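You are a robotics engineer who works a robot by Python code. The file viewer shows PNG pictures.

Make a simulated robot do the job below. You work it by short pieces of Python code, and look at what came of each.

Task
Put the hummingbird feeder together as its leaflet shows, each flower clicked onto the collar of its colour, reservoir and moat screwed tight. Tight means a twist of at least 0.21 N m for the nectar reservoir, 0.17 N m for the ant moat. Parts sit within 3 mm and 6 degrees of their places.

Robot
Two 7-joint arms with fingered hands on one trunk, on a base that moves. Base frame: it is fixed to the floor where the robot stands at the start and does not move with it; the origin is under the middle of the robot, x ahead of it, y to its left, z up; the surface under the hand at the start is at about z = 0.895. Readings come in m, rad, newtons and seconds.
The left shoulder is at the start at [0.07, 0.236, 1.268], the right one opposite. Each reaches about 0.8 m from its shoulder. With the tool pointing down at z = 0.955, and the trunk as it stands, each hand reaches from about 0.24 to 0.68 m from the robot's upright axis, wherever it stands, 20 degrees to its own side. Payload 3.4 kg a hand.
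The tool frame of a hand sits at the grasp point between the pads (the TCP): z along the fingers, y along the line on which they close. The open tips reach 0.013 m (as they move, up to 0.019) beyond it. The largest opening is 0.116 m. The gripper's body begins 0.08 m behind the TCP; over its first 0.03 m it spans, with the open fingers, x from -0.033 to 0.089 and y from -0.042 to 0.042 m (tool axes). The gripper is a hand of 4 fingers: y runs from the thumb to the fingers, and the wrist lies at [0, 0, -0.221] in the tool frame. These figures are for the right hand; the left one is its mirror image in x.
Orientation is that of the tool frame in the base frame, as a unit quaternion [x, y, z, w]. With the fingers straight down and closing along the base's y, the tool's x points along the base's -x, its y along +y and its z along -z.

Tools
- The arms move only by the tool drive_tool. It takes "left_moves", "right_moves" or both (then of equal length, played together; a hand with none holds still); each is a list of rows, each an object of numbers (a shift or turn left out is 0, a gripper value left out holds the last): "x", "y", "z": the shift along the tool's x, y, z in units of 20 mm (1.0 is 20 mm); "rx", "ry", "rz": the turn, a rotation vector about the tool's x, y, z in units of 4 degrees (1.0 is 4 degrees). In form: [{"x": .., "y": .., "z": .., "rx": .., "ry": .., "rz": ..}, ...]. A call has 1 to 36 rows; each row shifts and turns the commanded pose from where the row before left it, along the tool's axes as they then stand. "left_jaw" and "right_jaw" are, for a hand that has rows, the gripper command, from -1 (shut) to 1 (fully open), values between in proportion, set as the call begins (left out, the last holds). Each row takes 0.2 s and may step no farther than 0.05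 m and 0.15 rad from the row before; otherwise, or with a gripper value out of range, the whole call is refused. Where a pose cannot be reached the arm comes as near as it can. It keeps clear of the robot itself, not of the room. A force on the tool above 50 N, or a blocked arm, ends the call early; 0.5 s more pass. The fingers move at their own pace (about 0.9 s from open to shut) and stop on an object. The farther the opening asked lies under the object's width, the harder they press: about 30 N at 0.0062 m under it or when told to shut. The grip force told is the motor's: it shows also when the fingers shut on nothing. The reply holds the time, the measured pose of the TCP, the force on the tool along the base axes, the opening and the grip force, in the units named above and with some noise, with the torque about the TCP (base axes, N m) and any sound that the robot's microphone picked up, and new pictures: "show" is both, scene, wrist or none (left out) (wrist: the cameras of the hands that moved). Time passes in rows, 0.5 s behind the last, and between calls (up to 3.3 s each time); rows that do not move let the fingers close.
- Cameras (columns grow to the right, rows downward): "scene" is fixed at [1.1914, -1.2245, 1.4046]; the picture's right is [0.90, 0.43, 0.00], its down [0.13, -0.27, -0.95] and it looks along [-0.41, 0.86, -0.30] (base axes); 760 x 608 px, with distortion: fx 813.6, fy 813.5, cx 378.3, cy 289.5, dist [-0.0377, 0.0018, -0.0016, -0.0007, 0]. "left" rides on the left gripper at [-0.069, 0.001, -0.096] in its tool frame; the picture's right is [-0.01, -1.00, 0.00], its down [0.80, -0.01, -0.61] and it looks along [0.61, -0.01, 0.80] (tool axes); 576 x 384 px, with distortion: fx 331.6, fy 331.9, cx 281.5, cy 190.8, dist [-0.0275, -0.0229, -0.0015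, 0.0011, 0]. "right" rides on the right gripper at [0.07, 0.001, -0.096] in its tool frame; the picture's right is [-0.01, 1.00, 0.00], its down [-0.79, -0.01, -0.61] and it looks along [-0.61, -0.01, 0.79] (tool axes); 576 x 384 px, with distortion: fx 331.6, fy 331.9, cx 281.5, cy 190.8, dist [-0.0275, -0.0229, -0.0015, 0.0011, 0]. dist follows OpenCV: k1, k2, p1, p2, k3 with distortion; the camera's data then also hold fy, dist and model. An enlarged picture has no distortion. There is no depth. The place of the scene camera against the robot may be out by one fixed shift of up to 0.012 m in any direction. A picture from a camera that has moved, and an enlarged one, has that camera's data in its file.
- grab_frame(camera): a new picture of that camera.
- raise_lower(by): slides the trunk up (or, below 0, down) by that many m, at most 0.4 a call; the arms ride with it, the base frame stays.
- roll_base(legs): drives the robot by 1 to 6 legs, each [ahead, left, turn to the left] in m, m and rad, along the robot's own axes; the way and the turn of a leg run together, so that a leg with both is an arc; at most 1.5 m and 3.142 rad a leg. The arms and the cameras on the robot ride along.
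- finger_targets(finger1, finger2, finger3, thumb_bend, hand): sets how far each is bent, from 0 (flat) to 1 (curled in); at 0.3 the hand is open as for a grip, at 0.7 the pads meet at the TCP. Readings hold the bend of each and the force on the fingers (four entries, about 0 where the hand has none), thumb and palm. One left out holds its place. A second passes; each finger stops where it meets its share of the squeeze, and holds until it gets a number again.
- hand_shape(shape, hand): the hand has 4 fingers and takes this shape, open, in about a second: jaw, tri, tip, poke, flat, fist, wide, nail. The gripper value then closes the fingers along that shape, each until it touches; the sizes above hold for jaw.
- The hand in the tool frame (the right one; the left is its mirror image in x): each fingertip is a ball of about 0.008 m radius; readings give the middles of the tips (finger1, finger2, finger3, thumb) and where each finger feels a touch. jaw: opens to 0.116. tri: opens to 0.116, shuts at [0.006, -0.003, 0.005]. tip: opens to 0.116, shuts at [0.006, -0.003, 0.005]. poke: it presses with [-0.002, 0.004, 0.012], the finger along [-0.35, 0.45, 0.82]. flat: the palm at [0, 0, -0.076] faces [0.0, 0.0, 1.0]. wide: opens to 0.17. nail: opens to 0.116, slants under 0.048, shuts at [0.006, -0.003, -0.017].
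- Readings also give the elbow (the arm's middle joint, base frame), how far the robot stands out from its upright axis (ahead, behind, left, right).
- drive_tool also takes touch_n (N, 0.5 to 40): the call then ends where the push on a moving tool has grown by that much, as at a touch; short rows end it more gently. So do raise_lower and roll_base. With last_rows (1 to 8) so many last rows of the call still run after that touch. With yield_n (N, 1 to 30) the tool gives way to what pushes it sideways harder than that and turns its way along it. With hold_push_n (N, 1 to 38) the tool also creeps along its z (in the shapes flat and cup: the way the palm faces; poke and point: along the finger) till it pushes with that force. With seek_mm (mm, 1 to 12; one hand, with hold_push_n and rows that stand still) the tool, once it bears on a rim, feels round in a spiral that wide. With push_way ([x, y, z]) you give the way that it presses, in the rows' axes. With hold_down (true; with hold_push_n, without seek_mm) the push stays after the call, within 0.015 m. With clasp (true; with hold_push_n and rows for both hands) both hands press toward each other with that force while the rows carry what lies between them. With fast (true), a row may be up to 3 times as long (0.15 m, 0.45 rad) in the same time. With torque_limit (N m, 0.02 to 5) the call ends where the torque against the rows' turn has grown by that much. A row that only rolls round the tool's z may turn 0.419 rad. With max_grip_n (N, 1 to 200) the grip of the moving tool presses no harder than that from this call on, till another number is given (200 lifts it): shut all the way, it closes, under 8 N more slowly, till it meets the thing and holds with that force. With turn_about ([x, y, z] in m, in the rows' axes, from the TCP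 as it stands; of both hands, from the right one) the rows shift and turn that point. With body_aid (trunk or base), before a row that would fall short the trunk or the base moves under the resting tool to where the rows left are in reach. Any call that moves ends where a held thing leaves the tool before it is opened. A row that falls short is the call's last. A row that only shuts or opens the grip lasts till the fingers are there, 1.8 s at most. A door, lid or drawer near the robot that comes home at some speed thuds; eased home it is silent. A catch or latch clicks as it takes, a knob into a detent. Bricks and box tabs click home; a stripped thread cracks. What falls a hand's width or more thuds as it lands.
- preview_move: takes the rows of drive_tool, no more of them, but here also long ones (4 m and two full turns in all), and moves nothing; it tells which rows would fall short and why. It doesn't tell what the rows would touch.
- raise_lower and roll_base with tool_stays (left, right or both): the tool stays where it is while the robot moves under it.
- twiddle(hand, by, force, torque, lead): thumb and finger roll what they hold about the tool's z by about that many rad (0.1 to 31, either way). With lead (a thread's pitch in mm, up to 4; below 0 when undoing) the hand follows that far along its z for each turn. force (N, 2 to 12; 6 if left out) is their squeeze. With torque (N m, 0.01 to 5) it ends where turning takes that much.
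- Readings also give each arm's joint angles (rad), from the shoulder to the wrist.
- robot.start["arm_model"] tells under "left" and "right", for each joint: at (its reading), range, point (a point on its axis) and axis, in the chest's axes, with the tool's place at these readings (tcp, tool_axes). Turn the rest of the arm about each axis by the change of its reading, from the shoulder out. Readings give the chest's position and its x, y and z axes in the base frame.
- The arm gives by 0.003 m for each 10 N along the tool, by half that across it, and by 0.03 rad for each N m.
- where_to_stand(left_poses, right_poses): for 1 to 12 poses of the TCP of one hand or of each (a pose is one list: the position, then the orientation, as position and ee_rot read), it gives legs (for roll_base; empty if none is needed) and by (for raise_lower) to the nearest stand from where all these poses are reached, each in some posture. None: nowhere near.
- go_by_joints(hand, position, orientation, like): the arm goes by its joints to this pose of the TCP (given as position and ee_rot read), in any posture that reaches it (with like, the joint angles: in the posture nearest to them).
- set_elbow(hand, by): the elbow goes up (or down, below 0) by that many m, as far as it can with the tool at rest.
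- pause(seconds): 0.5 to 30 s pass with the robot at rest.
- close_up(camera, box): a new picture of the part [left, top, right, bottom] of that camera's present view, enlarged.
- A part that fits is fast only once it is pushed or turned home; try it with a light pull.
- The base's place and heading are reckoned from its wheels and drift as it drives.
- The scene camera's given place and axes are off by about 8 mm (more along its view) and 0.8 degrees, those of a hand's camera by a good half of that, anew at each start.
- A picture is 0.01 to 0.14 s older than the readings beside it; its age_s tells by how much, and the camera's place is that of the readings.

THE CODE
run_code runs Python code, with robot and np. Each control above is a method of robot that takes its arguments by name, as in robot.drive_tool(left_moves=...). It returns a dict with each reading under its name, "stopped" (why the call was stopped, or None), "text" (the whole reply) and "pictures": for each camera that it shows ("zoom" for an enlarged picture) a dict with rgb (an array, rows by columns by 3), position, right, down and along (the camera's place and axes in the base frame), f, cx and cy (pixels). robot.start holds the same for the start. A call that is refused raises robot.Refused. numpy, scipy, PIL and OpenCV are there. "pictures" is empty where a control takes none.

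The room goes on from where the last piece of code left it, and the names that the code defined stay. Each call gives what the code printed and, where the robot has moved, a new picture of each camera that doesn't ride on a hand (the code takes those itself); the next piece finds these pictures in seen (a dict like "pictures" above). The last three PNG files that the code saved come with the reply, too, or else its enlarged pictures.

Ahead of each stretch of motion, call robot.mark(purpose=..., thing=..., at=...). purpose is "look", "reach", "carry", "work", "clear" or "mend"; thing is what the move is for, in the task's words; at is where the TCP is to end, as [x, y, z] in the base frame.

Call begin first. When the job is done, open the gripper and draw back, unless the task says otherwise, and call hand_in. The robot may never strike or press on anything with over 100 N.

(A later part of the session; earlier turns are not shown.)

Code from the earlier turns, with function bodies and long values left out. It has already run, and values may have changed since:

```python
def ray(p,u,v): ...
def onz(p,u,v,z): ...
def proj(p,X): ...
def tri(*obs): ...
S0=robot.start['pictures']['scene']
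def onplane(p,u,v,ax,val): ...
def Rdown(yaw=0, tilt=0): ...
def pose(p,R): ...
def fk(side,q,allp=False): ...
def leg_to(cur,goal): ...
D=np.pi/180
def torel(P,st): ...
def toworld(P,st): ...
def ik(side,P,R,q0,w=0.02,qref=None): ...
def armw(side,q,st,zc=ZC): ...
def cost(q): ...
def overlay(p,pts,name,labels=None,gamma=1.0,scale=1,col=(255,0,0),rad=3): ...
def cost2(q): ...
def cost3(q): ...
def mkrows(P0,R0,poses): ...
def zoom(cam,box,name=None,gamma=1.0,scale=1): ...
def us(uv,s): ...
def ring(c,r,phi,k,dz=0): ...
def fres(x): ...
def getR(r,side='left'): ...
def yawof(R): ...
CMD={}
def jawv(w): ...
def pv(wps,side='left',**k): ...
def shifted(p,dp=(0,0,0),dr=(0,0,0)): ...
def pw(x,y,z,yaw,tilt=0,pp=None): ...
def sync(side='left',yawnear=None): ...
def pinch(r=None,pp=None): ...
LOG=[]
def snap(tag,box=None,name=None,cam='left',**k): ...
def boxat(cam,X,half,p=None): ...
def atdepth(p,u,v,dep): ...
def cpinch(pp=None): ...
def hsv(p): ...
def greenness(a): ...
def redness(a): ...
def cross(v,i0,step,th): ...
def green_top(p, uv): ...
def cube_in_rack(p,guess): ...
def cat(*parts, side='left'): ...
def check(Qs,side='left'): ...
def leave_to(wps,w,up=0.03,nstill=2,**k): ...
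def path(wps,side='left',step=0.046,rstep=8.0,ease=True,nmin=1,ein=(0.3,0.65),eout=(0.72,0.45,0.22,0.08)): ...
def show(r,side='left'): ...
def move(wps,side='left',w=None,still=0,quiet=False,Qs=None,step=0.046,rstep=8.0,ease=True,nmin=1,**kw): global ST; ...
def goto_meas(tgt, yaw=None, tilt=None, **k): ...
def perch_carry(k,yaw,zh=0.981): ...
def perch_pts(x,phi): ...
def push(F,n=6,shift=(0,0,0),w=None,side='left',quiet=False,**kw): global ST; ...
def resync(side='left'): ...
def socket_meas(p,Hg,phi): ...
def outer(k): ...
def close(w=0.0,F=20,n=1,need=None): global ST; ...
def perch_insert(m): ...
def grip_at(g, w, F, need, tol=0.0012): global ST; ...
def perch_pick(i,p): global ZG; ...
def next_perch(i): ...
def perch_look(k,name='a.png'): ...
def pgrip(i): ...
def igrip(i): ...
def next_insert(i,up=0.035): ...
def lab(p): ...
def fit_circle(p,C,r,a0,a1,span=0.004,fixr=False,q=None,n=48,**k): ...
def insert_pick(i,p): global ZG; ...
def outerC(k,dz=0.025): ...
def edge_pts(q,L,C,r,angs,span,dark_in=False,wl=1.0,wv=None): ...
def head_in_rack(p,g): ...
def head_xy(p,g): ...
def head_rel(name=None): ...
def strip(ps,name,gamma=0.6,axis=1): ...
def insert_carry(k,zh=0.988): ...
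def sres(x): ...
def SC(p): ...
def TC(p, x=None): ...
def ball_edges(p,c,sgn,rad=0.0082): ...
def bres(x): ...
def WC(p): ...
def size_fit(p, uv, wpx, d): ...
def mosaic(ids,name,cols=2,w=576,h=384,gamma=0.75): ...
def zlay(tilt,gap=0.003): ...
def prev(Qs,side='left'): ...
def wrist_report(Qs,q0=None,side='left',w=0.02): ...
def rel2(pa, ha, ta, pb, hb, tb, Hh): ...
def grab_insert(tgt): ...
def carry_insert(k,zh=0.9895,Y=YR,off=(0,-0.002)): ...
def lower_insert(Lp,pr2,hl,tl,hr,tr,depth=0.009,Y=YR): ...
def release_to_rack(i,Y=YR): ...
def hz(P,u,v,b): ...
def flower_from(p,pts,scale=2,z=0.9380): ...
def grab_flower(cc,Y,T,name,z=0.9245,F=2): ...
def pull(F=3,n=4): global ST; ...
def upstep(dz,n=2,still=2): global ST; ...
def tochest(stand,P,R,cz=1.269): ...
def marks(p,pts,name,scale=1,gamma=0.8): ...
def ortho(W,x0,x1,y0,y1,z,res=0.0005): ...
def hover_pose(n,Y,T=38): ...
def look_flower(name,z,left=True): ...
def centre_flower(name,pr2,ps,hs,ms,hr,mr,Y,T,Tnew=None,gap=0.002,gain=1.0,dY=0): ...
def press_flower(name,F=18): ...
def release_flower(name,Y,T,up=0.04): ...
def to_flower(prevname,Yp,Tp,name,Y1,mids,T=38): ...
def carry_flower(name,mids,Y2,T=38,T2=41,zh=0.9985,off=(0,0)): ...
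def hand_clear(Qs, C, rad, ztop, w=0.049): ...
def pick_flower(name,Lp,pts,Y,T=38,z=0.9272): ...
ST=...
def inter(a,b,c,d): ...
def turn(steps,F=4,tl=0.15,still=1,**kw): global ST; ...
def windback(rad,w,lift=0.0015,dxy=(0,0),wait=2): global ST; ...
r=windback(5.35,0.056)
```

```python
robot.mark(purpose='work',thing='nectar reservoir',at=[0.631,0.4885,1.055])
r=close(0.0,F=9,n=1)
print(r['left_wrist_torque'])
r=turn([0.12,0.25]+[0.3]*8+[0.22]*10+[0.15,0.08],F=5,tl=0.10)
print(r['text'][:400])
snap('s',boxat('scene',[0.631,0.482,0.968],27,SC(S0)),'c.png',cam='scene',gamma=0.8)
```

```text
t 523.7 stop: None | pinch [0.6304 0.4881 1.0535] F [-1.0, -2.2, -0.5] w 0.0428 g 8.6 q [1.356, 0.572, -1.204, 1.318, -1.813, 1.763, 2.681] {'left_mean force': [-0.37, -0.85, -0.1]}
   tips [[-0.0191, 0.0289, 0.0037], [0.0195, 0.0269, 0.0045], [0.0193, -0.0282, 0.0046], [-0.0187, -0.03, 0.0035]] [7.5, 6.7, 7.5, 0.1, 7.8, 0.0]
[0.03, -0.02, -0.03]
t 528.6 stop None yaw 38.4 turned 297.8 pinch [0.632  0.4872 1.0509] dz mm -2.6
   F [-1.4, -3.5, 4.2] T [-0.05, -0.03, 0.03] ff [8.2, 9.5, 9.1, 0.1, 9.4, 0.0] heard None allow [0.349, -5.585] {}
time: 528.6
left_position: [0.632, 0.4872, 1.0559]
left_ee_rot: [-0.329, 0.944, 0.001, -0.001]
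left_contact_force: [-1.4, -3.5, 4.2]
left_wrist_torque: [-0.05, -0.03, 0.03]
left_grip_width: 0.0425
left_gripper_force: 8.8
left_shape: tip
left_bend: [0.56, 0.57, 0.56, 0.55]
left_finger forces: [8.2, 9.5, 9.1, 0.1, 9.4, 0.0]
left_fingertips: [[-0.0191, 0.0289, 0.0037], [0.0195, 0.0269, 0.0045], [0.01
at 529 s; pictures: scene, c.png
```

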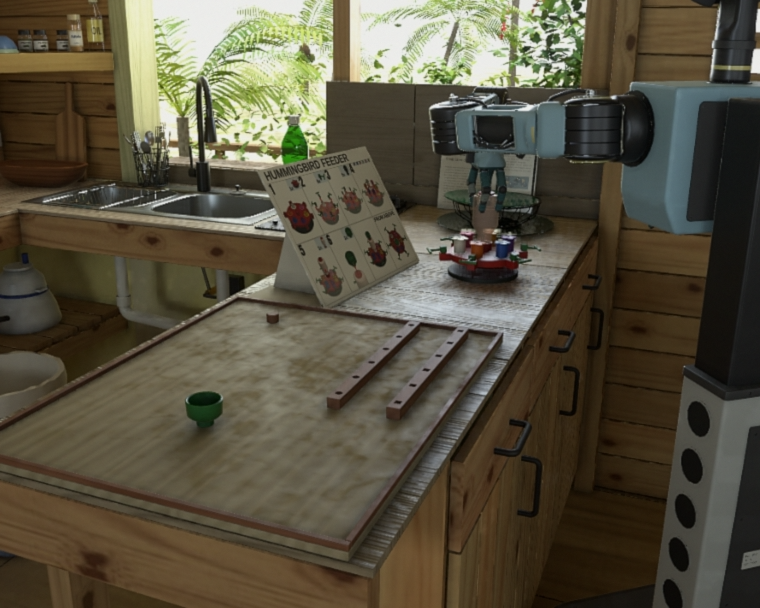

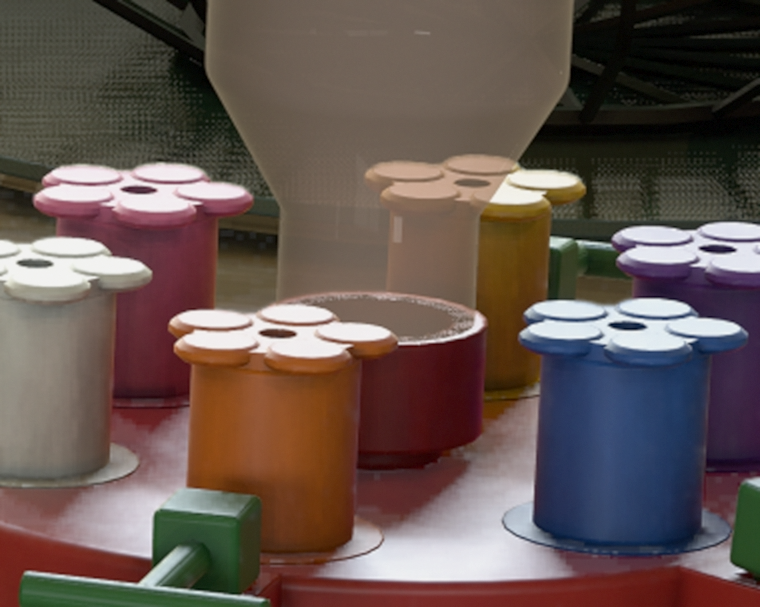

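```python
robot.mark(purpose='work',thing='nectar reservoir',at=[0.631,0.488,1.055])
r=windback(5.3,0.056,lift=0.002)
g=robot.grab_frame(camera='left'); print(list(g.keys())); print(g['text'][:600])
```

```text
t 533.4 stop: None | pinch [0.6316 0.4888 1.0507] F [-0.1, 0.4, 0.5] w 0.0565 g 0.1 q [1.335, 0.571, -1.182, 1.323, -1.833, 1.768, 2.784] {}
   yaw 341.9 T [0.0, -0.02, 0.01] allow [5.76, -0.175] [0.0, 0.1, 0.0, 0.1, 0.1, 0.0]
['stopped', 'text', 'taken', 'pictures']
taken
at 533 s; pictures: scene
```

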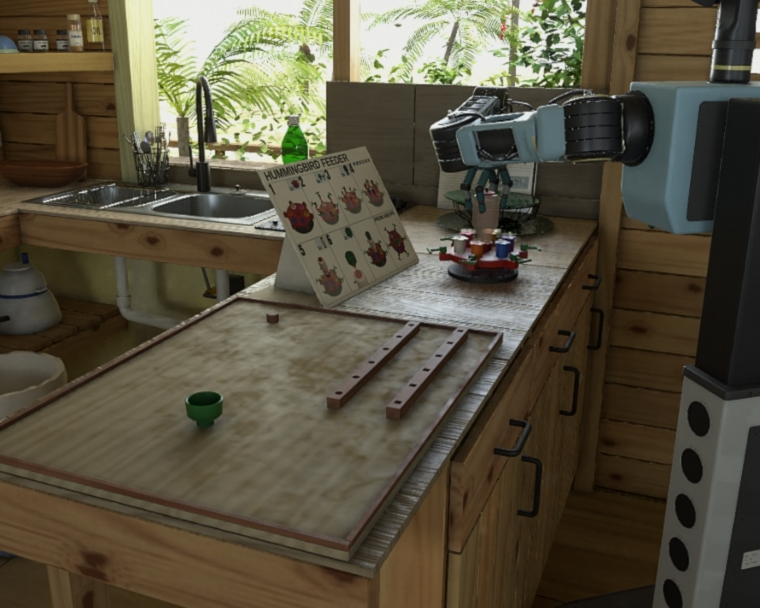

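```python
robot.mark(purpose='work',thing='nectar reservoir',at=[0.631,0.4885,1.052])
r=close(0.0,F=14,n=1)
print(r['left_wrist_torque'])
r=turn([0.08,0.16]+[0.2]*24+[0.14,0.07],F=10,tl=0.12)
print(r['text'][:300]); print(r['left_fingertips'])
snap('s',boxat('scene',[0.631,0.482,0.968],27,SC(S0)),'c.png',cam='scene',gamma=0.8)
```

```text
t 534.6 stop: None | pinch [0.6315 0.4887 1.0506] F [-0.5, -0.7, 0.2] w 0.0423 g 13.7 q [1.335, 0.571, -1.182, 1.323, -1.833, 1.768, 2.782] {'left_mean force': [0.17, -0.61, -0.09]}
   tips [[-0.019, 0.0275, 0.0037], [0.0192, 0.0279, 0.0043], [0.0186, -0.0274, 0.0057], [-0.0188, -0.0284, 0.004]] [10.9, 10.4, 10.8, 0.1, 10.9, 0.0]
[0.03, 0.0, -0.01]
t 541.0 stop None yaw 41.5 turned 300.5 pinch [0.631  0.4872 1.0468] dz mm -3.8
   F [-2.7, -1.4, 11.3] T [-0.08, -0.08, 0.03] ff [13.5, 13.9, 13.9, 0.0, 12.2, 0.0] heard None allow [0.524, -5.411] {}
time: 541.0
left_position: [0.631, 0.4872, 1.0518]
left_ee_rot: [-0.354, 0.935, 0.002, -0.002]
left_contact_force: [-2.7, -1.4, 11.3]
left_wrist_torque: [-0.08, -0.08, 0.03]
left_grip_width: 0.0422
left_gripper_force: 13.9
left_shape: tip
left_bend: [0.56, 0.57, 0.56, 0.55]
left_finger forces: [13.5
[[-0.019, 0.0275, 0.0037], [0.0187, 0.0269, 0.0042], [0.0188, -0.0283, 0.0042], [-0.0188, -0.0284, 0.004]]
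at 541 s; pictures: scene, c.png
```

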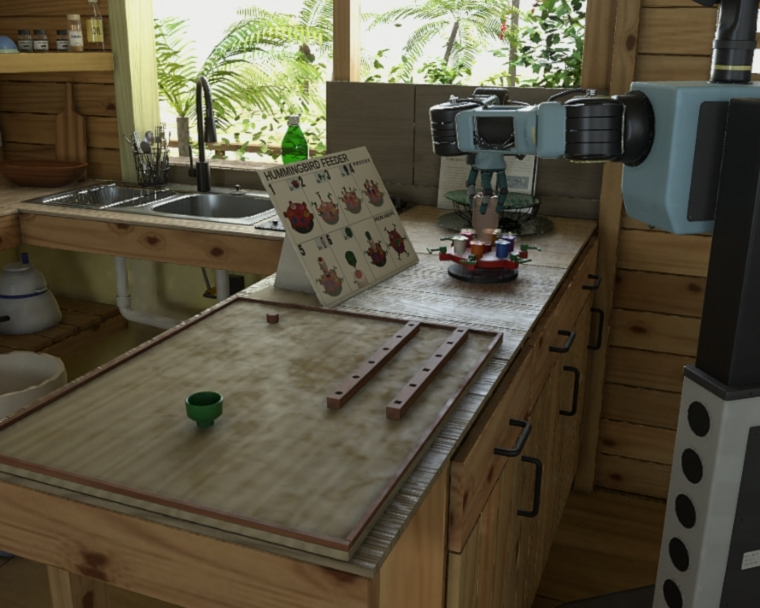

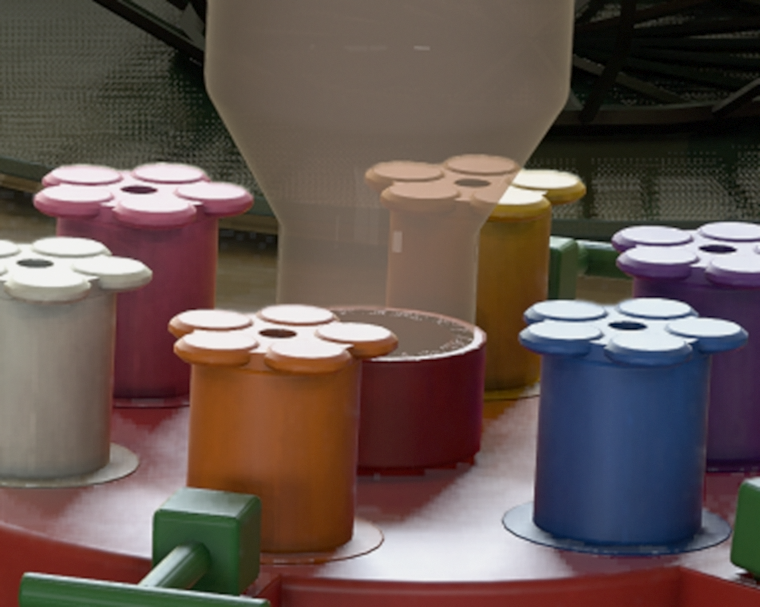

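```python
robot.mark(purpose='work',thing='nectar reservoir',at=[0.631,0.4885,1.051])
r=windback(4.7,0.056,lift=0.0055)
r=close(0.0,F=15,n=1)
print(r['left_wrist_torque'])
r=turn([0.08,0.16]+[0.2]*6+[0.15]*20+[0.1,0.05],F=12,tl=0.12)
print(r['text'][:400]); print(r['left_fingertips'])
snap('s',boxat('scene',[0.631,0.482,0.968],27,SC(S0)),'c.png',cam='scene',gamma=0.8)
```

```text
t 545.3 stop: None | pinch [0.6323 0.4875 1.0495] F [0.0, -0.4, -0.1] w 0.0559 g 0.0 q [1.346, 0.579, -1.208, 1.33, -1.819, 1.751, 2.239] {}
   yaw 310.6 T [0.01, 0.01, 0.03] allow [5.236, -0.698] [0.0, 0.0, 0.1, 0.0, 0.0, 0.0]
t 546.5 stop: None | pinch [0.6322 0.4874 1.0492] F [-0.6, -0.7, 0.2] w 0.0427 g 15.1 q [1.346, 0.579, -1.208, 1.332, -1.819, 1.751, 2.238] {'left_mean force': [0.27, 0.02, 0.03]}
   tips [[-0.0188, 0.0287, 0.0037], [0.0192, 0.0286, 0.004], [0.0192, -0.0283, 0.0044], [-0.0187, -0.0292, 0.0042]] [11.8, 11.5, 11.3, 0.2, 11.8, 0.0]
[0.05, -0.06, 0.04]
t 550.7 stop stopped in row 19 (left hand): the torque grew by the amount asked; the commanded pose is now the measured one yaw 152.3 turned 158.2 pinch [0.633  0.4876 1.0465] dz mm -2.7
   F [2.2, -2.5, 1.3] T [-0.06, -0.02, -0.31] ff [15.5, 13.1, 15.9, 0.1, 11.8, 0.0] heard None allow [2.443, -3.491] {}
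time: 550.7
left_position: [0.633, 0.4876, 1.0515]
left_ee_rot: [0.971, -0.239, -0.001, -0.001]
left_contact_force: [2.2, -2.5, 1.3]
left_wrist_torque: [-0.06, -0.02, -0.31]
left_grip_width: 0.0427
left_gripper_force: 15.3
left_shape: tip
left_bend: [0.56, 0.56, 0.57, 0.55]
left_finger forces: [15.5, 13.1, 15.9, 0.1, 11.8, 0.0]
left_fingertips: [[-0.0188, 0.0287, 0.0037], [0.0192, 0.0286, 0.004], 
[[-0.0188, 0.0287, 0.0037], [0.0192, 0.0286, 0.004], [0.0192, -0.0283, 0.0044], [-0.0192, -0.0283, 0.0035]]
at 551 s; pictures: scene, c.png
```

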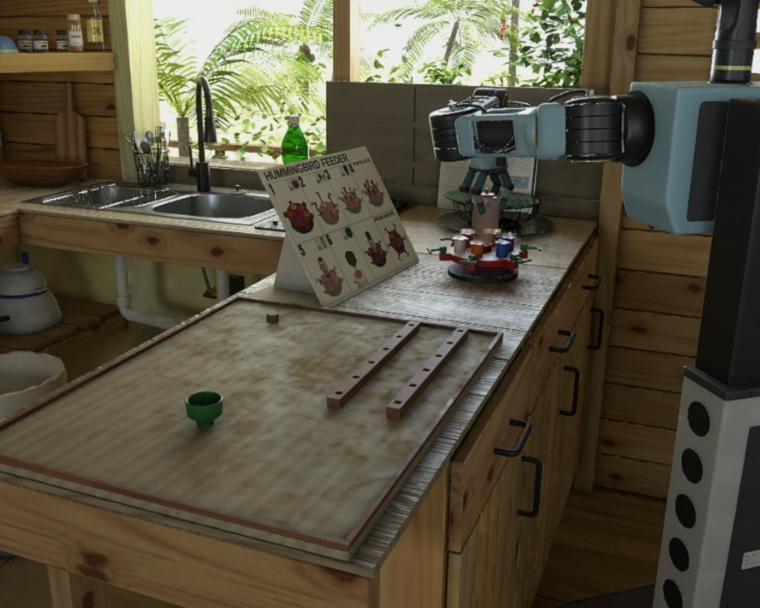

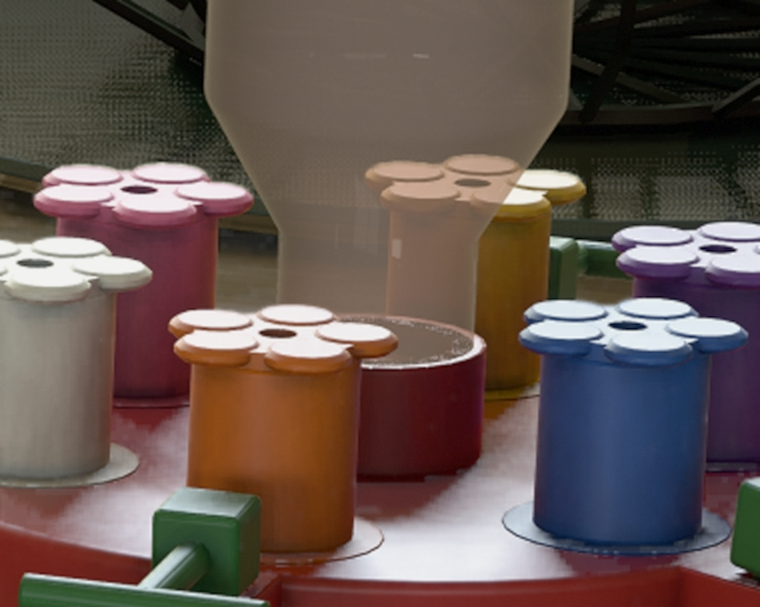

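```python
robot.mark(purpose='work',thing='nectar reservoir',at=[0.633,0.4876,1.051])
for i in range(5):
    r=turn([0.012,0.012],F=8,tl=None,still=0)
    print('   q7',r['left_joint angles'][6],r['left_fingertips'])
    if r['left_wrist_torque'][2]>0.22 or r['left_wrist_torque'][2]<-0.4: break
snap('s',boxat('scene',[0.631,0.482,0.968],27,SC(S0)),'c.png',cam='scene',gamma=0.8)
```

```text
t 551.7 stop None yaw 151.6 turned 0.7 pinch [0.6331 0.4877 1.0462] dz mm -0.3
   F [1.3, -1.5, 7.4] T [-0.06, -0.03, -0.07] ff [15.3, 14.7, 15.4, 0.0, 12.7, 0.0] heard None allow [2.443, -3.491] {}
   q7 -0.529 [[-0.0188, 0.0287, 0.0037], [0.0192, 0.0286, 0.004], [0.0192, -0.0283, 0.0044], [-0.0192, -0.0283, 0.0035]]
t 552.7 stop None yaw 150.6 turned 1.1 pinch [0.633  0.4876 1.0461] dz mm -0.1
   F [1.7, -2.2, 8.8] T [-0.03, 0.01, 0.26] ff [14.1, 17.0, 14.3, 0.1, 15.3, 0.0] heard None allow [2.443, -3.491] {}
   q7 -0.55 [[-0.0188, 0.0287, 0.0037], [0.0192, 0.0286, 0.004], [0.0192, -0.0283, 0.0044], [-0.0192, -0.0283, 0.0035]]
at 553 s; pictures: scene, c.png
```

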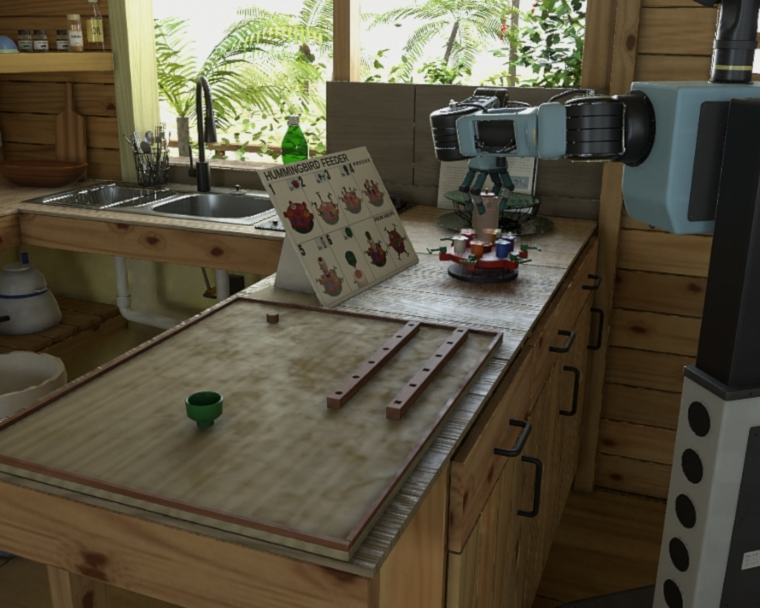

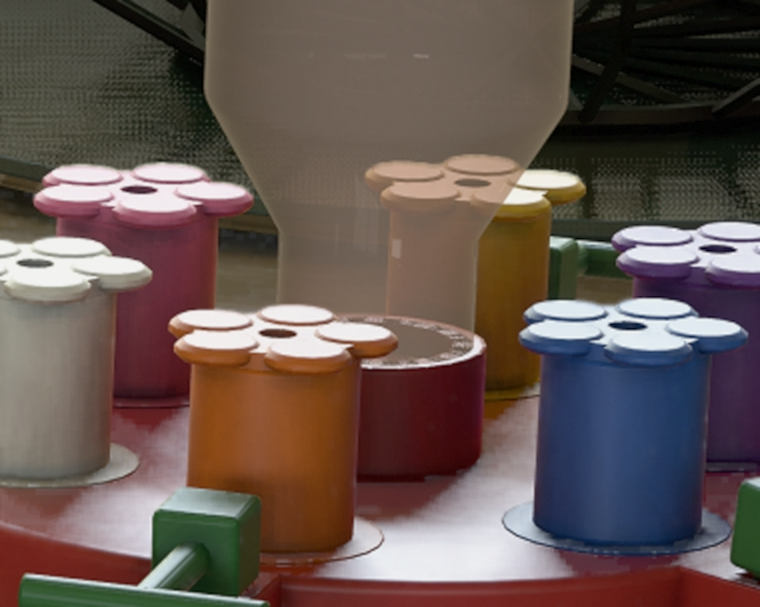

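```python
r=turn([0.006],F=8,tl=None,still=1)
print('   q7',r['left_joint angles'][6])
r=robot.pause(seconds=0.5); ST=r; print(r['left_wrist_torque'],r['left_contact_force'],r['left_joint angles'][6],r.get('heard'))
p1=snap('s',boxat('scene',[0.631,0.482,1.075],27,SC(S0)),'c.png',cam='scene',gamma=0.8)
p2=snap('m',boxat('scene',[0.550,-0.4235,0.93],40,SC(S0)),'m.png',cam='scene',gamma=0.7)
```

```text
t 553.7 stop None yaw 149.9 turned 0.7 pinch [0.633  0.4877 1.0462] dz mm 0.1
   F [1.8, -3.0, 7.7] T [-0.02, 0.02, 0.3] ff [13.7, 17.1, 14.1, 0.0, 15.3, 0.0] heard None allow [2.443, -3.665] {}
   q7 -0.557
[-0.01, -0.01, 0.3] [2.2, -3.3, 7.2] -0.557 None
at 554 s; pictures: scene, c.png, m.png
```

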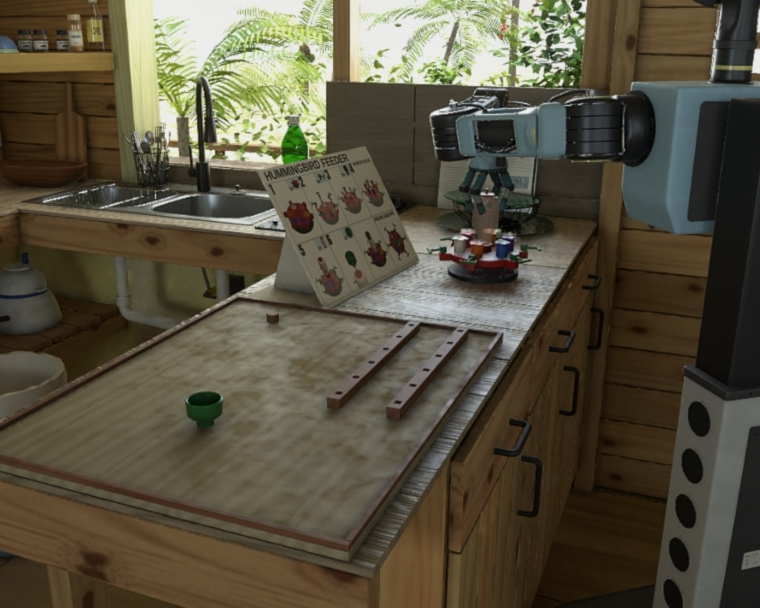

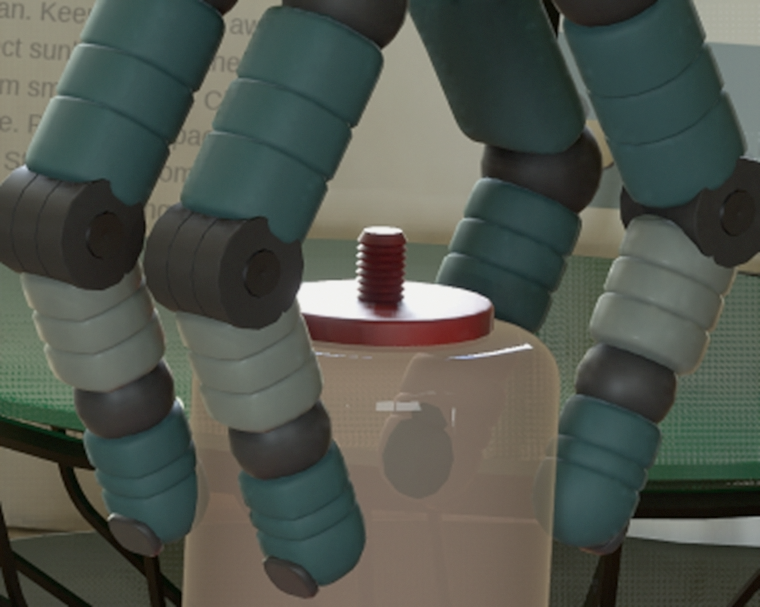

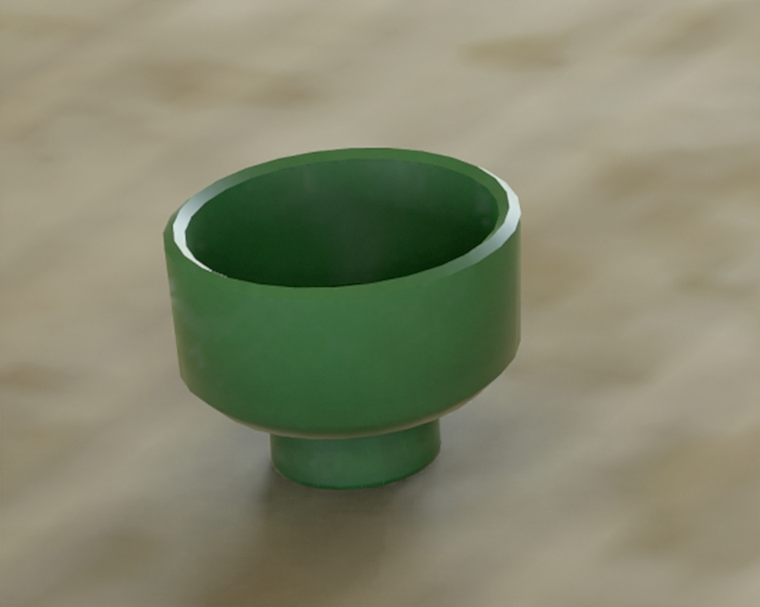

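```python
sync('left',150)
x,y,z=pinch()
Qs=cat(('still',2),([pw(x,y,1.075,150),pw(x,y-0.002,1.112,150),pw(0.636,0.42,1.128,160),pw(0.62,0.06,1.085,225),pw(0.549,-0.304,1.005,280)],{}))
print(len(Qs)); check(Qs)
for q in Qs[:10]: print(q.round(3))
print(leg_to(ST['robot x, y, heading'],(1.152,0.078,2.303)))
```

```text
25
[  0.633   0.488   1.051 149.872   0.111]
[  0.633   0.488   1.051 149.872   0.111]
[  0.633   0.488   1.065 149.956   0.038]
[  0.633   0.487   1.095 150.      0.   ]
[  0.634   0.465   1.127 152.922   0.   ]
[  0.636   0.42    1.133 160.047   0.   ]
[  0.636   0.374   1.132 167.775   0.   ]
[  0.635   0.329   1.129 175.766   0.   ]
[  0.633   0.286   1.124 183.756   0.   ]
[  0.631   0.243   1.119 191.747   0.   ]
[-0.08951846452358685, 0.07871959418937144, 0.0]
at 554 s; pictures: scene
```

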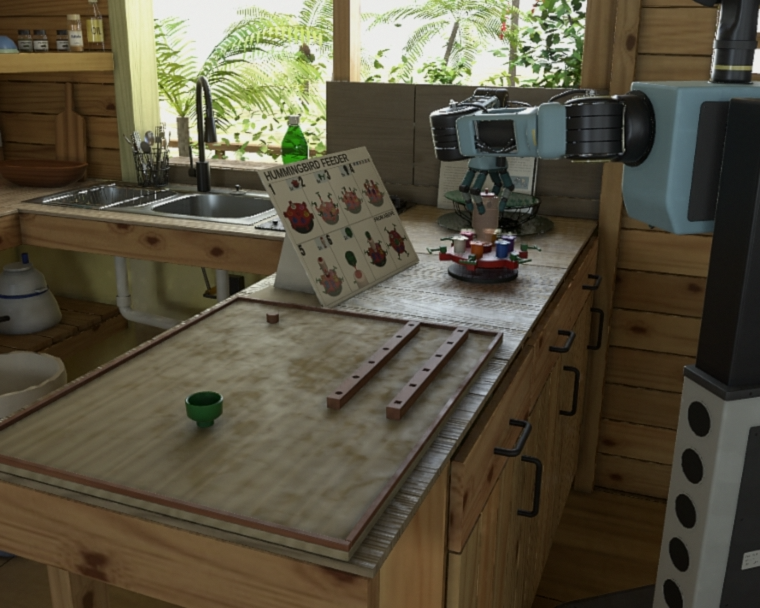

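```python
Qs=cat(('still',2),([pw(x,y,1.085,150),pw(x,y-0.001,1.125,150),pw(0.636,0.43,1.14,160),pw(0.62,0.06,1.09,225),pw(0.549,-0.304,1.01,280)],{}))
check(Qs)
robot.mark(purpose='reach',thing='ant moat',at=[0.549,-0.4235,1.01])
r=move(None,Qs=Qs,w=0.064,max_grip_n=200)
assert r['stopped'] is None
r=robot.roll_base(legs=[leg_to(ST['robot x, y, heading'],(1.152,0.078,2.303))]); ST=r; sync('left',280); show(r); print(r['robot x, y, heading'],CMD['left']['yaw'],CMD['left']['tilt'])
pm=snap('moat',None,'w.png')
snap('m',boxat('scene',[0.550,-0.4235,0.96],70,SC(S0)),'m.png',cam='scene',gamma=0.7)
```

```text
t 562.7 stop: None | pinch [ 0.5444 -0.304   1.0027] F [-0.1, 0.3, -0.1] w 0.0629 g 0.1 q [1.567, 2.065, -1.763, 0.815, -1.436, 1.431, -0.248] {}
   err mm [-4.6  0.  -7.3] deg [-0.   -0.   -0.18] rows 26 elbow [0.8072, -0.1558, 1.268]
t 564.7 stop: None | pinch [ 0.5481 -0.4215  1.0026] F [-0.1, 0.6, -0.6] w 0.0629 g 0.1 q [1.569, 2.065, -1.763, 0.813, -1.433, 1.431, -0.251] {}
[1.1551, 0.078, 2.306] 279.8164299445582 -0.2352651307858582
at 565 s; pictures: scene, w.png, m.png
```

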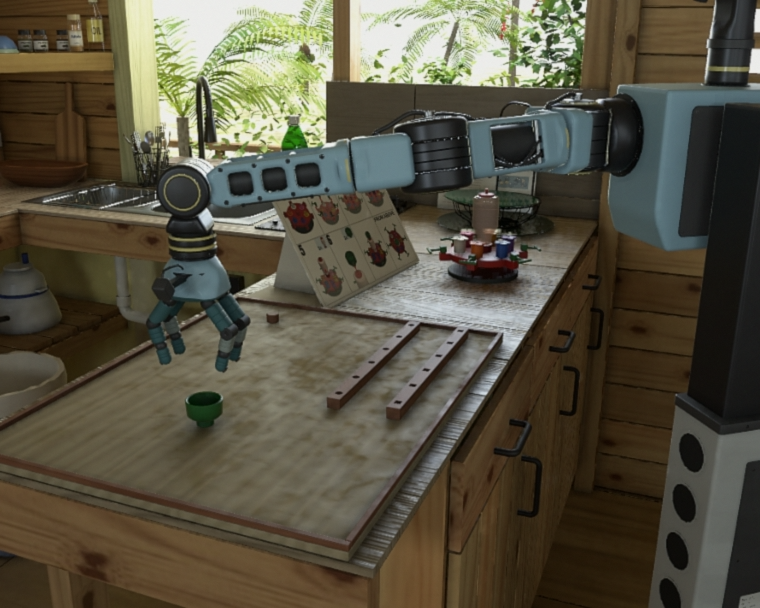

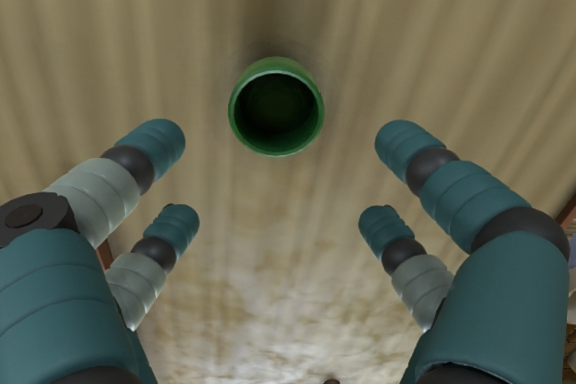

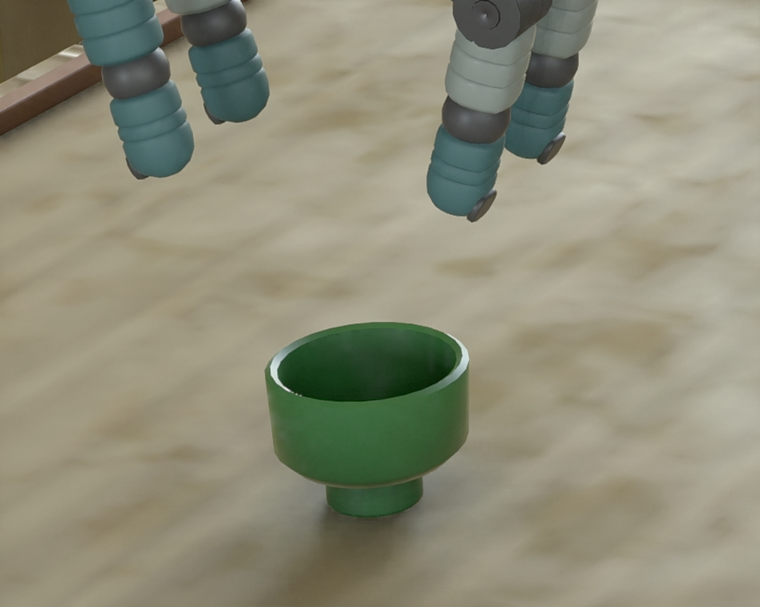

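```python
pz=snap('moatz',[200,45,356,175],'z.png',gamma=0.7)
print(pz['rgb'].shape)
```

```text
(384, 576, 3)
at 565 s; pictures: z.png
```

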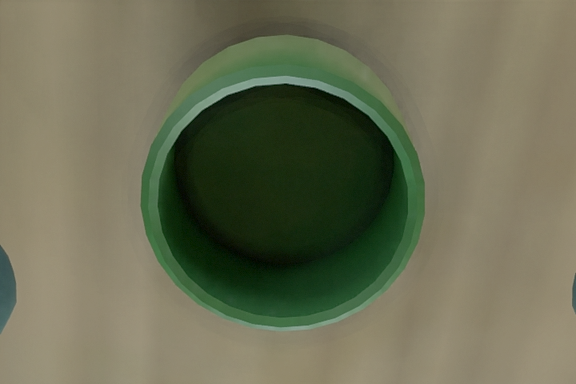

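```python
W=WC(pz)
for zz in (0.938,0.941,0.944,0.947):
    o=[onz(W,*uv,zz) for uv in [(141,204),(425,204),(284,66),(284,331)]]
    i=[onz(W,*uv,zz) for uv in [(159,204),(408,204),(284,84),(284,324)]]
    def circ(P):
        P=np.array(P)[:,:2]; A=np.c_[2*P,np.ones(len(P))]; s=np.linalg.lstsq(A,(P**2).sum(1),rcond=None)[0]; return s[:2].round(4),round(2000*np.sqrt(s[2]+s[0]**2+s[1]**2),1)
    print(zz,circ(o),circ(i))
# scene: relative offset between the four balls and the cup's rim centre
ps=[p for p in LOG if p['tag']=='m'][-1]; Sx=SC(ps)
tips=np.array(ST['left_fingertips']); R=getR(ST); P=np.array(ST['left_position'])
print(proj(Sx,P+R.apply(tips)).round(0))
print([ (zz,onz(Sx,367,361,zz).round(4)) for zz in (0.941,0.944,0.947)])
```

```text
0.938 (array([ 0.5501, -0.4186]), np.float64(51.5)) (array([ 0.5498, -0.4179]), np.float64(46.1))
0.941 (array([ 0.5502, -0.42  ]), np.float64(50.6)) (array([ 0.55  , -0.4194]), np.float64(45.3))
0.944 (array([ 0.5504, -0.4215]), np.float64(49.6)) (array([ 0.5502, -0.4208]), np.float64(44.4))
0.947 (array([ 0.5506, -0.4229]), np.float64(48.7)) (array([ 0.5504, -0.4222]), np.float64(43.6))
[[480. 184.]
 [548. 126.]
 [264.  94.]
 [185. 152.]]
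[(0.941, array([ 0.5419, -0.4208,  0.941 ])), (0.944, array([ 0.546 , -0.4258,  0.944 ])), (0.947, array([ 0.5501, -0.4308,  0.947 ]))]
at 565 s; pictures: none, as the robot has not moved
```

```python
robot.mark(purpose='reach',thing='ant moat',at=[0.5503,-0.421,0.938])
Qs=path([pw(0.5503,-0.421,0.960,280),pw(0.5503,-0.421,0.9335,280)],step=0.022)
check(Qs)
r=move(None,Qs=Qs,w=0.054,max_grip_n=200)
pz=snap('moatz',None,'w.png')
snap('m',boxat('scene',[0.550,-0.4235,0.94],50,SC(S0)),'m.png',cam='scene',gamma=0.7)
```

```text
t 566.5 stop: None | pinch [ 0.5484 -0.4226  0.9334] F [-0.4, 0.6, -0.2] w 0.0537 g 0.0 q [1.768, 2.011, -2.1, 0.707, -1.349, 1.283, -0.304] {}
   err mm [-1.9 -1.6 -0.1] deg [ 0.32  0.03 -0.18] rows 7 elbow [0.7982, -0.2663, 1.2434]
at 566 s; pictures: scene, w.png, m.png
```

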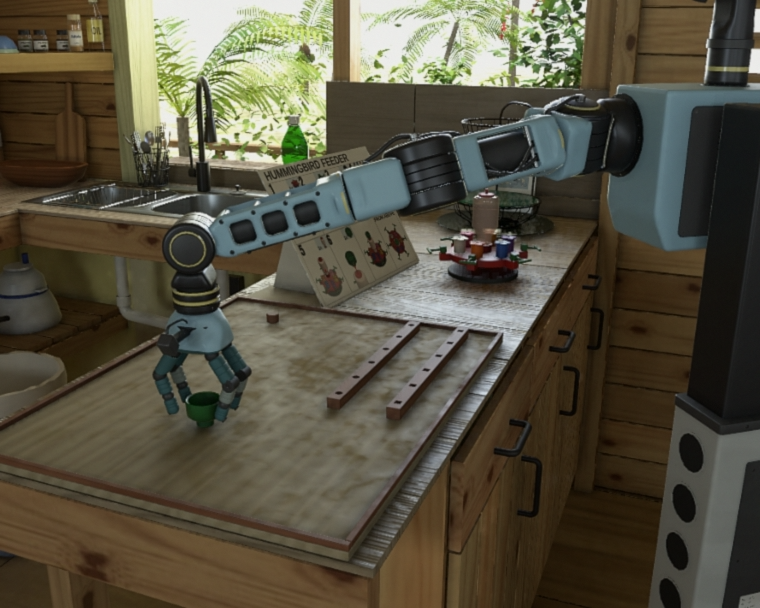

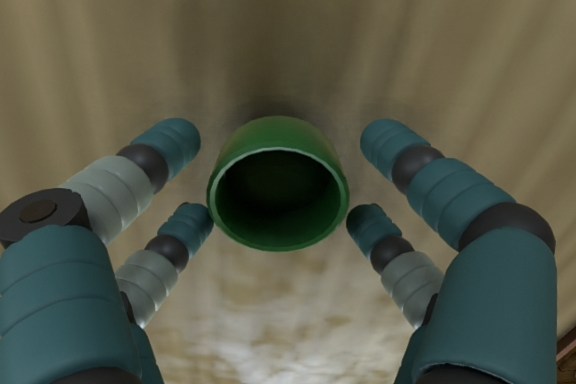

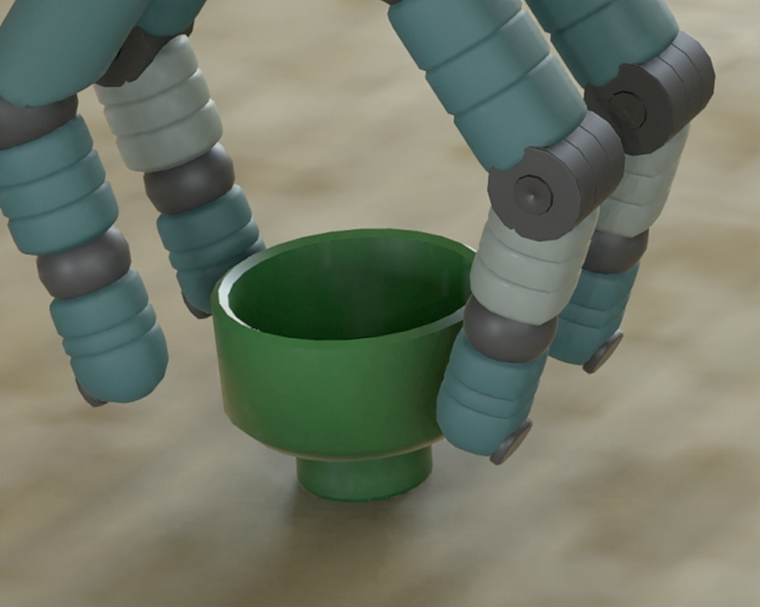

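```python
pz=snap('moatz',[170,110,386,270],'z.png',gamma=0.7,scale=2)
W=WC(pz)
for zz in (0.941,0.943):
    th=np.linspace(0,2*np.pi,5)[:-1]+280*D
    print(zz,(2*proj(W,np.c_[0.5503+0.025*np.cos(th),-0.421+0.025*np.sin(th),np.full(4,zz)])).round(0))
R=getR(ST); P=np.array(ST['left_position']); print((2*proj(W,P+R.apply(np.array(ST['left_fingertips'])))).round(0))
```

```text
0.941 [[551. 147.]
 [223. 437.]
 [558. 663.]
 [888. 440.]]
0.943 [[551. 163.]
 [218. 454.]
 [558. 681.]
 [891. 458.]]
[[  85.  151.]
 [ 179.  538.]
 [ 990.  540.]
 [1078.  159.]]
at 566 s; pictures: z.png
```

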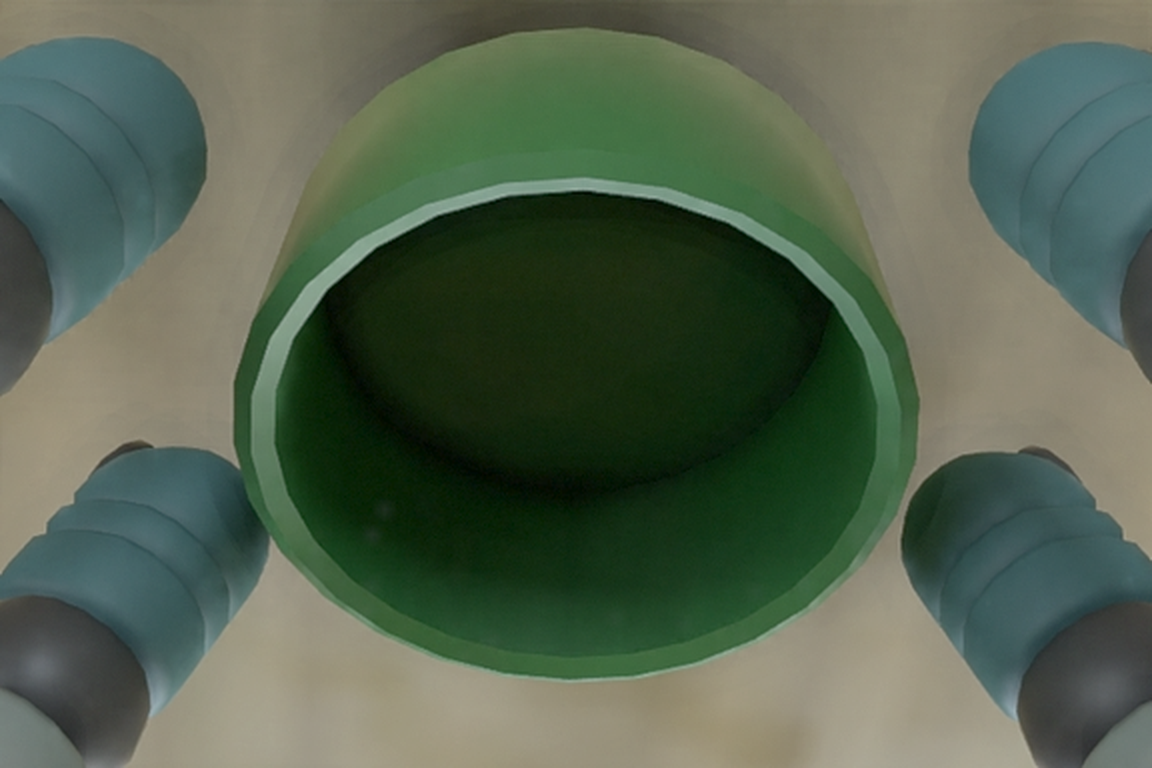

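```python
c=CMD['left']; rows=mkrows(c['P'],c['R'],[(c['P']+[0.0005,0.0013,0],c['R'])])+[{}]
r=robot.drive_tool(left_moves=rows,left_jaw=-1,max_grip_n=6); ST=r; c['P']=c['P']+[0.0005,0.0013,0]; show(r)
for i in range(5):
    if r['left_gripper_force']>=4: break
    r=robot.drive_tool(left_moves=[{}]); ST=r; show(r)
print(r['left_fingertips'],r['left_finger forces'],r['left_touch'])
pz=snap('moatz',[170,110,386,270],'z.png',gamma=0.7,scale=1)
snap('m',boxat('scene',[0.550,-0.4235,0.94],50,SC(S0)),'m.png',cam='scene',gamma=0.7)
```

```text
t 567.4 stop: None | pinch [ 0.5489 -0.422   0.9327] F [-0.9, -0.1, 0.4] w 0.0302 g 0.1 q [1.758, 2.018, -2.091, 0.726, -1.353, 1.279, -0.293] {}
t 567.8 stop: None | pinch [ 0.5489 -0.422   0.9325] F [-0.2, 0.2, -0.2] w 0.0294 g 5.9 q [1.758, 2.018, -2.091, 0.726, -1.353, 1.279, -0.293] {'left_mean force': [0.11, -0.49, 0.27]}
[[-0.0184, 0.0224, 0.0046], [0.0186, 0.0222, 0.0053], [0.0184, -0.0227, 0.0049], [-0.0192, -0.0224, 0.0035]] [5.2, 4.8, 4.9, 0.0, 4.7, 0.1] [[-0.0145, 0.0178, 0.0052], [0.0149, 0.018, 0.0037], [0.0151, -0.0178, 0.0044], [-0.0154, -0.0176, 0.0055]]
at 568 s; pictures: scene, z.png, m.png
```

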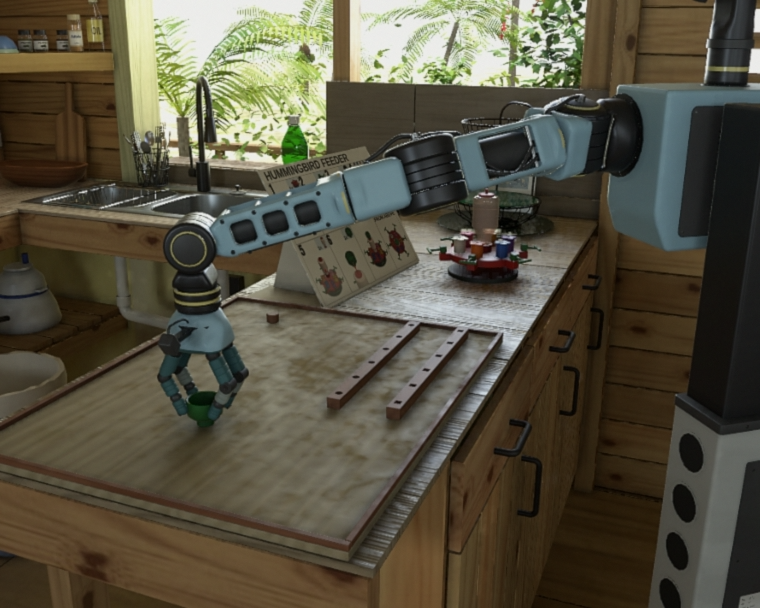

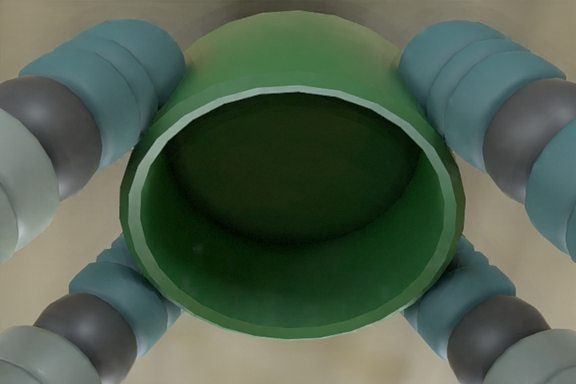

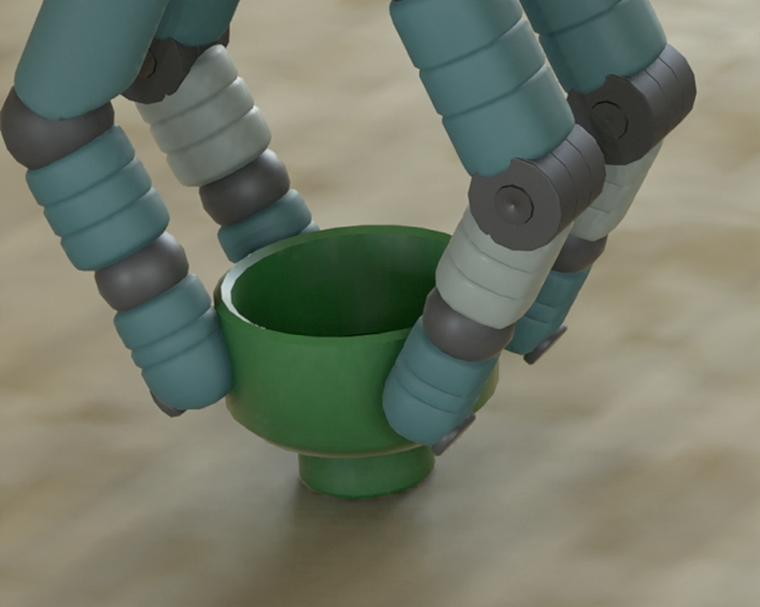

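```python
sync('left',280); x,y,z=pinch()
robot.mark(purpose='carry',thing='ant moat',at=[0.632,0.488,1.14])
Qs=cat(([pw(x,y,z+0.008,280),pw(x,y,z+0.022,280)],dict(step=0.012,ease=False)),([pw(x+0.002,y+0.004,z+0.05,280),pw(0.575,-0.31,1.03,286),pw(0.63,0.03,1.11,315),pw(0.634,0.369,1.14,340)],dict(step=0.044,ein=(0.45,0.75))))
check(Qs); print(len(Qs))
r=move(None,Qs=Qs)
print(r['left_finger forces'])
assert r['stopped'] is None and r['left_grip_width']>0.026 and pinch()[2]>1.133
r=robot.roll_base(legs=[leg_to(ST['robot x, y, heading'],(1.1507,0.1972,2.303))]); ST=r; sync('left',340); show(r); print(r['robot x, y, heading'],CMD['left']['yaw'],CMD['left']['tilt'],r["left joints allow a turn about the tool's z of"])
ps=snap('s',boxat('scene',[0.631,0.482,1.10],32,SC(S0)),'c.png',cam='scene',gamma=0.8)
pr=snap('r',boxat('right',[0.631,0.488,1.10],48),'r.png',cam='right',gamma=0.8,scale=2)
```

```text
25
t 573.9 stop: None | pinch [0.6325 0.3717 1.1374] F [0.6, 0.2, -0.2] w 0.0294 g 3.9 q [1.597, 0.553, -1.319, 1.251, -1.639, 1.833, 2.754] {}
   err mm [-1.5  2.7 -2.6] deg [-0.45  0.08  0.19] rows 25 elbow [0.675, 0.0766, 1.2884]
[4.6, 4.7, 4.3, 0.1, 4.8, 0.0]
t 575.8 stop: None | pinch [0.6267 0.4888 1.1381] F [0.3, -0.1, -0.1] w 0.0294 g 4.7 q [1.599, 0.557, -1.319, 1.253, -1.637, 1.834, 2.754] {}
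Traceback (most recent call last):
  File "code209", line 8, in <module>
    r=robot.roll_base(legs=[leg_to(ST['robot x, y, heading'],(1.1507,0.1972,2.303))]); ST=r; sync('left',340); show(r); print(r['robot x, y, heading'],CMD['left']['yaw'],CMD['left']['tilt'],r["left joints allow a turn about the tool's z of"])
                                                                                                                                                                                              ~^^^^^^^^^^^^^^^^^^^^^^^^^^^^^^^^^^^^^^^^^^^^^^^^^^
KeyError: "left joints allow a turn about the tool's z of"
at 576 s; pictures: scene
```

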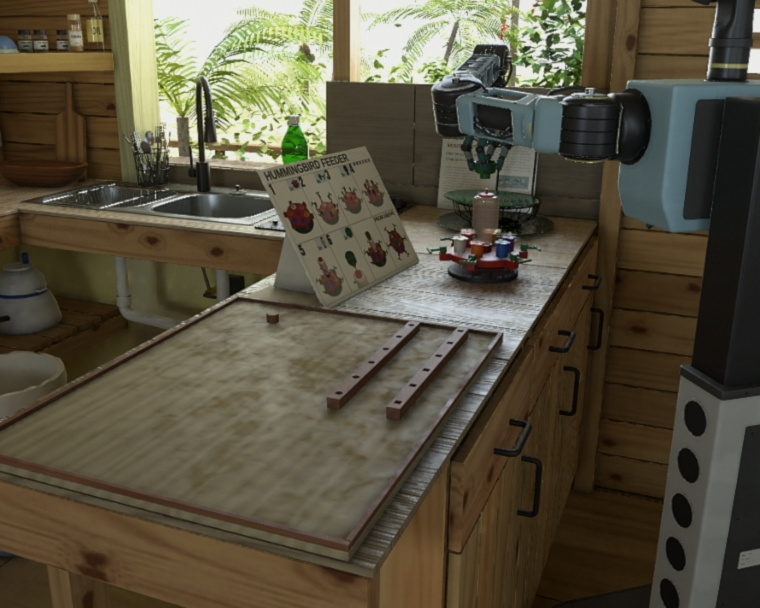

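```python
print(r['robot x, y, heading'],CMD['left']['yaw'],CMD['left']['tilt'],getR(ST).apply([0,0,1]))
ps=snap('s',boxat('scene',[0.631,0.482,1.108],32,SC(S0)),'c.png',cam='scene',gamma=0.8)
pr=snap('r',boxat('right',[0.631,0.488,1.108],60),'r.png',cam='right',gamma=0.8,scale=2)
pl=snap('l',None,'w.png')
print(pr['position'])
```

```text
[1.1466, 0.2023, 2.301] 340.1897639105882 0.03942687224110413 [-0.0007 -0.0039 -1.    ]
[1.0661 0.5808 1.1447]
at 576 s; pictures: c.png, r.png, w.png
```

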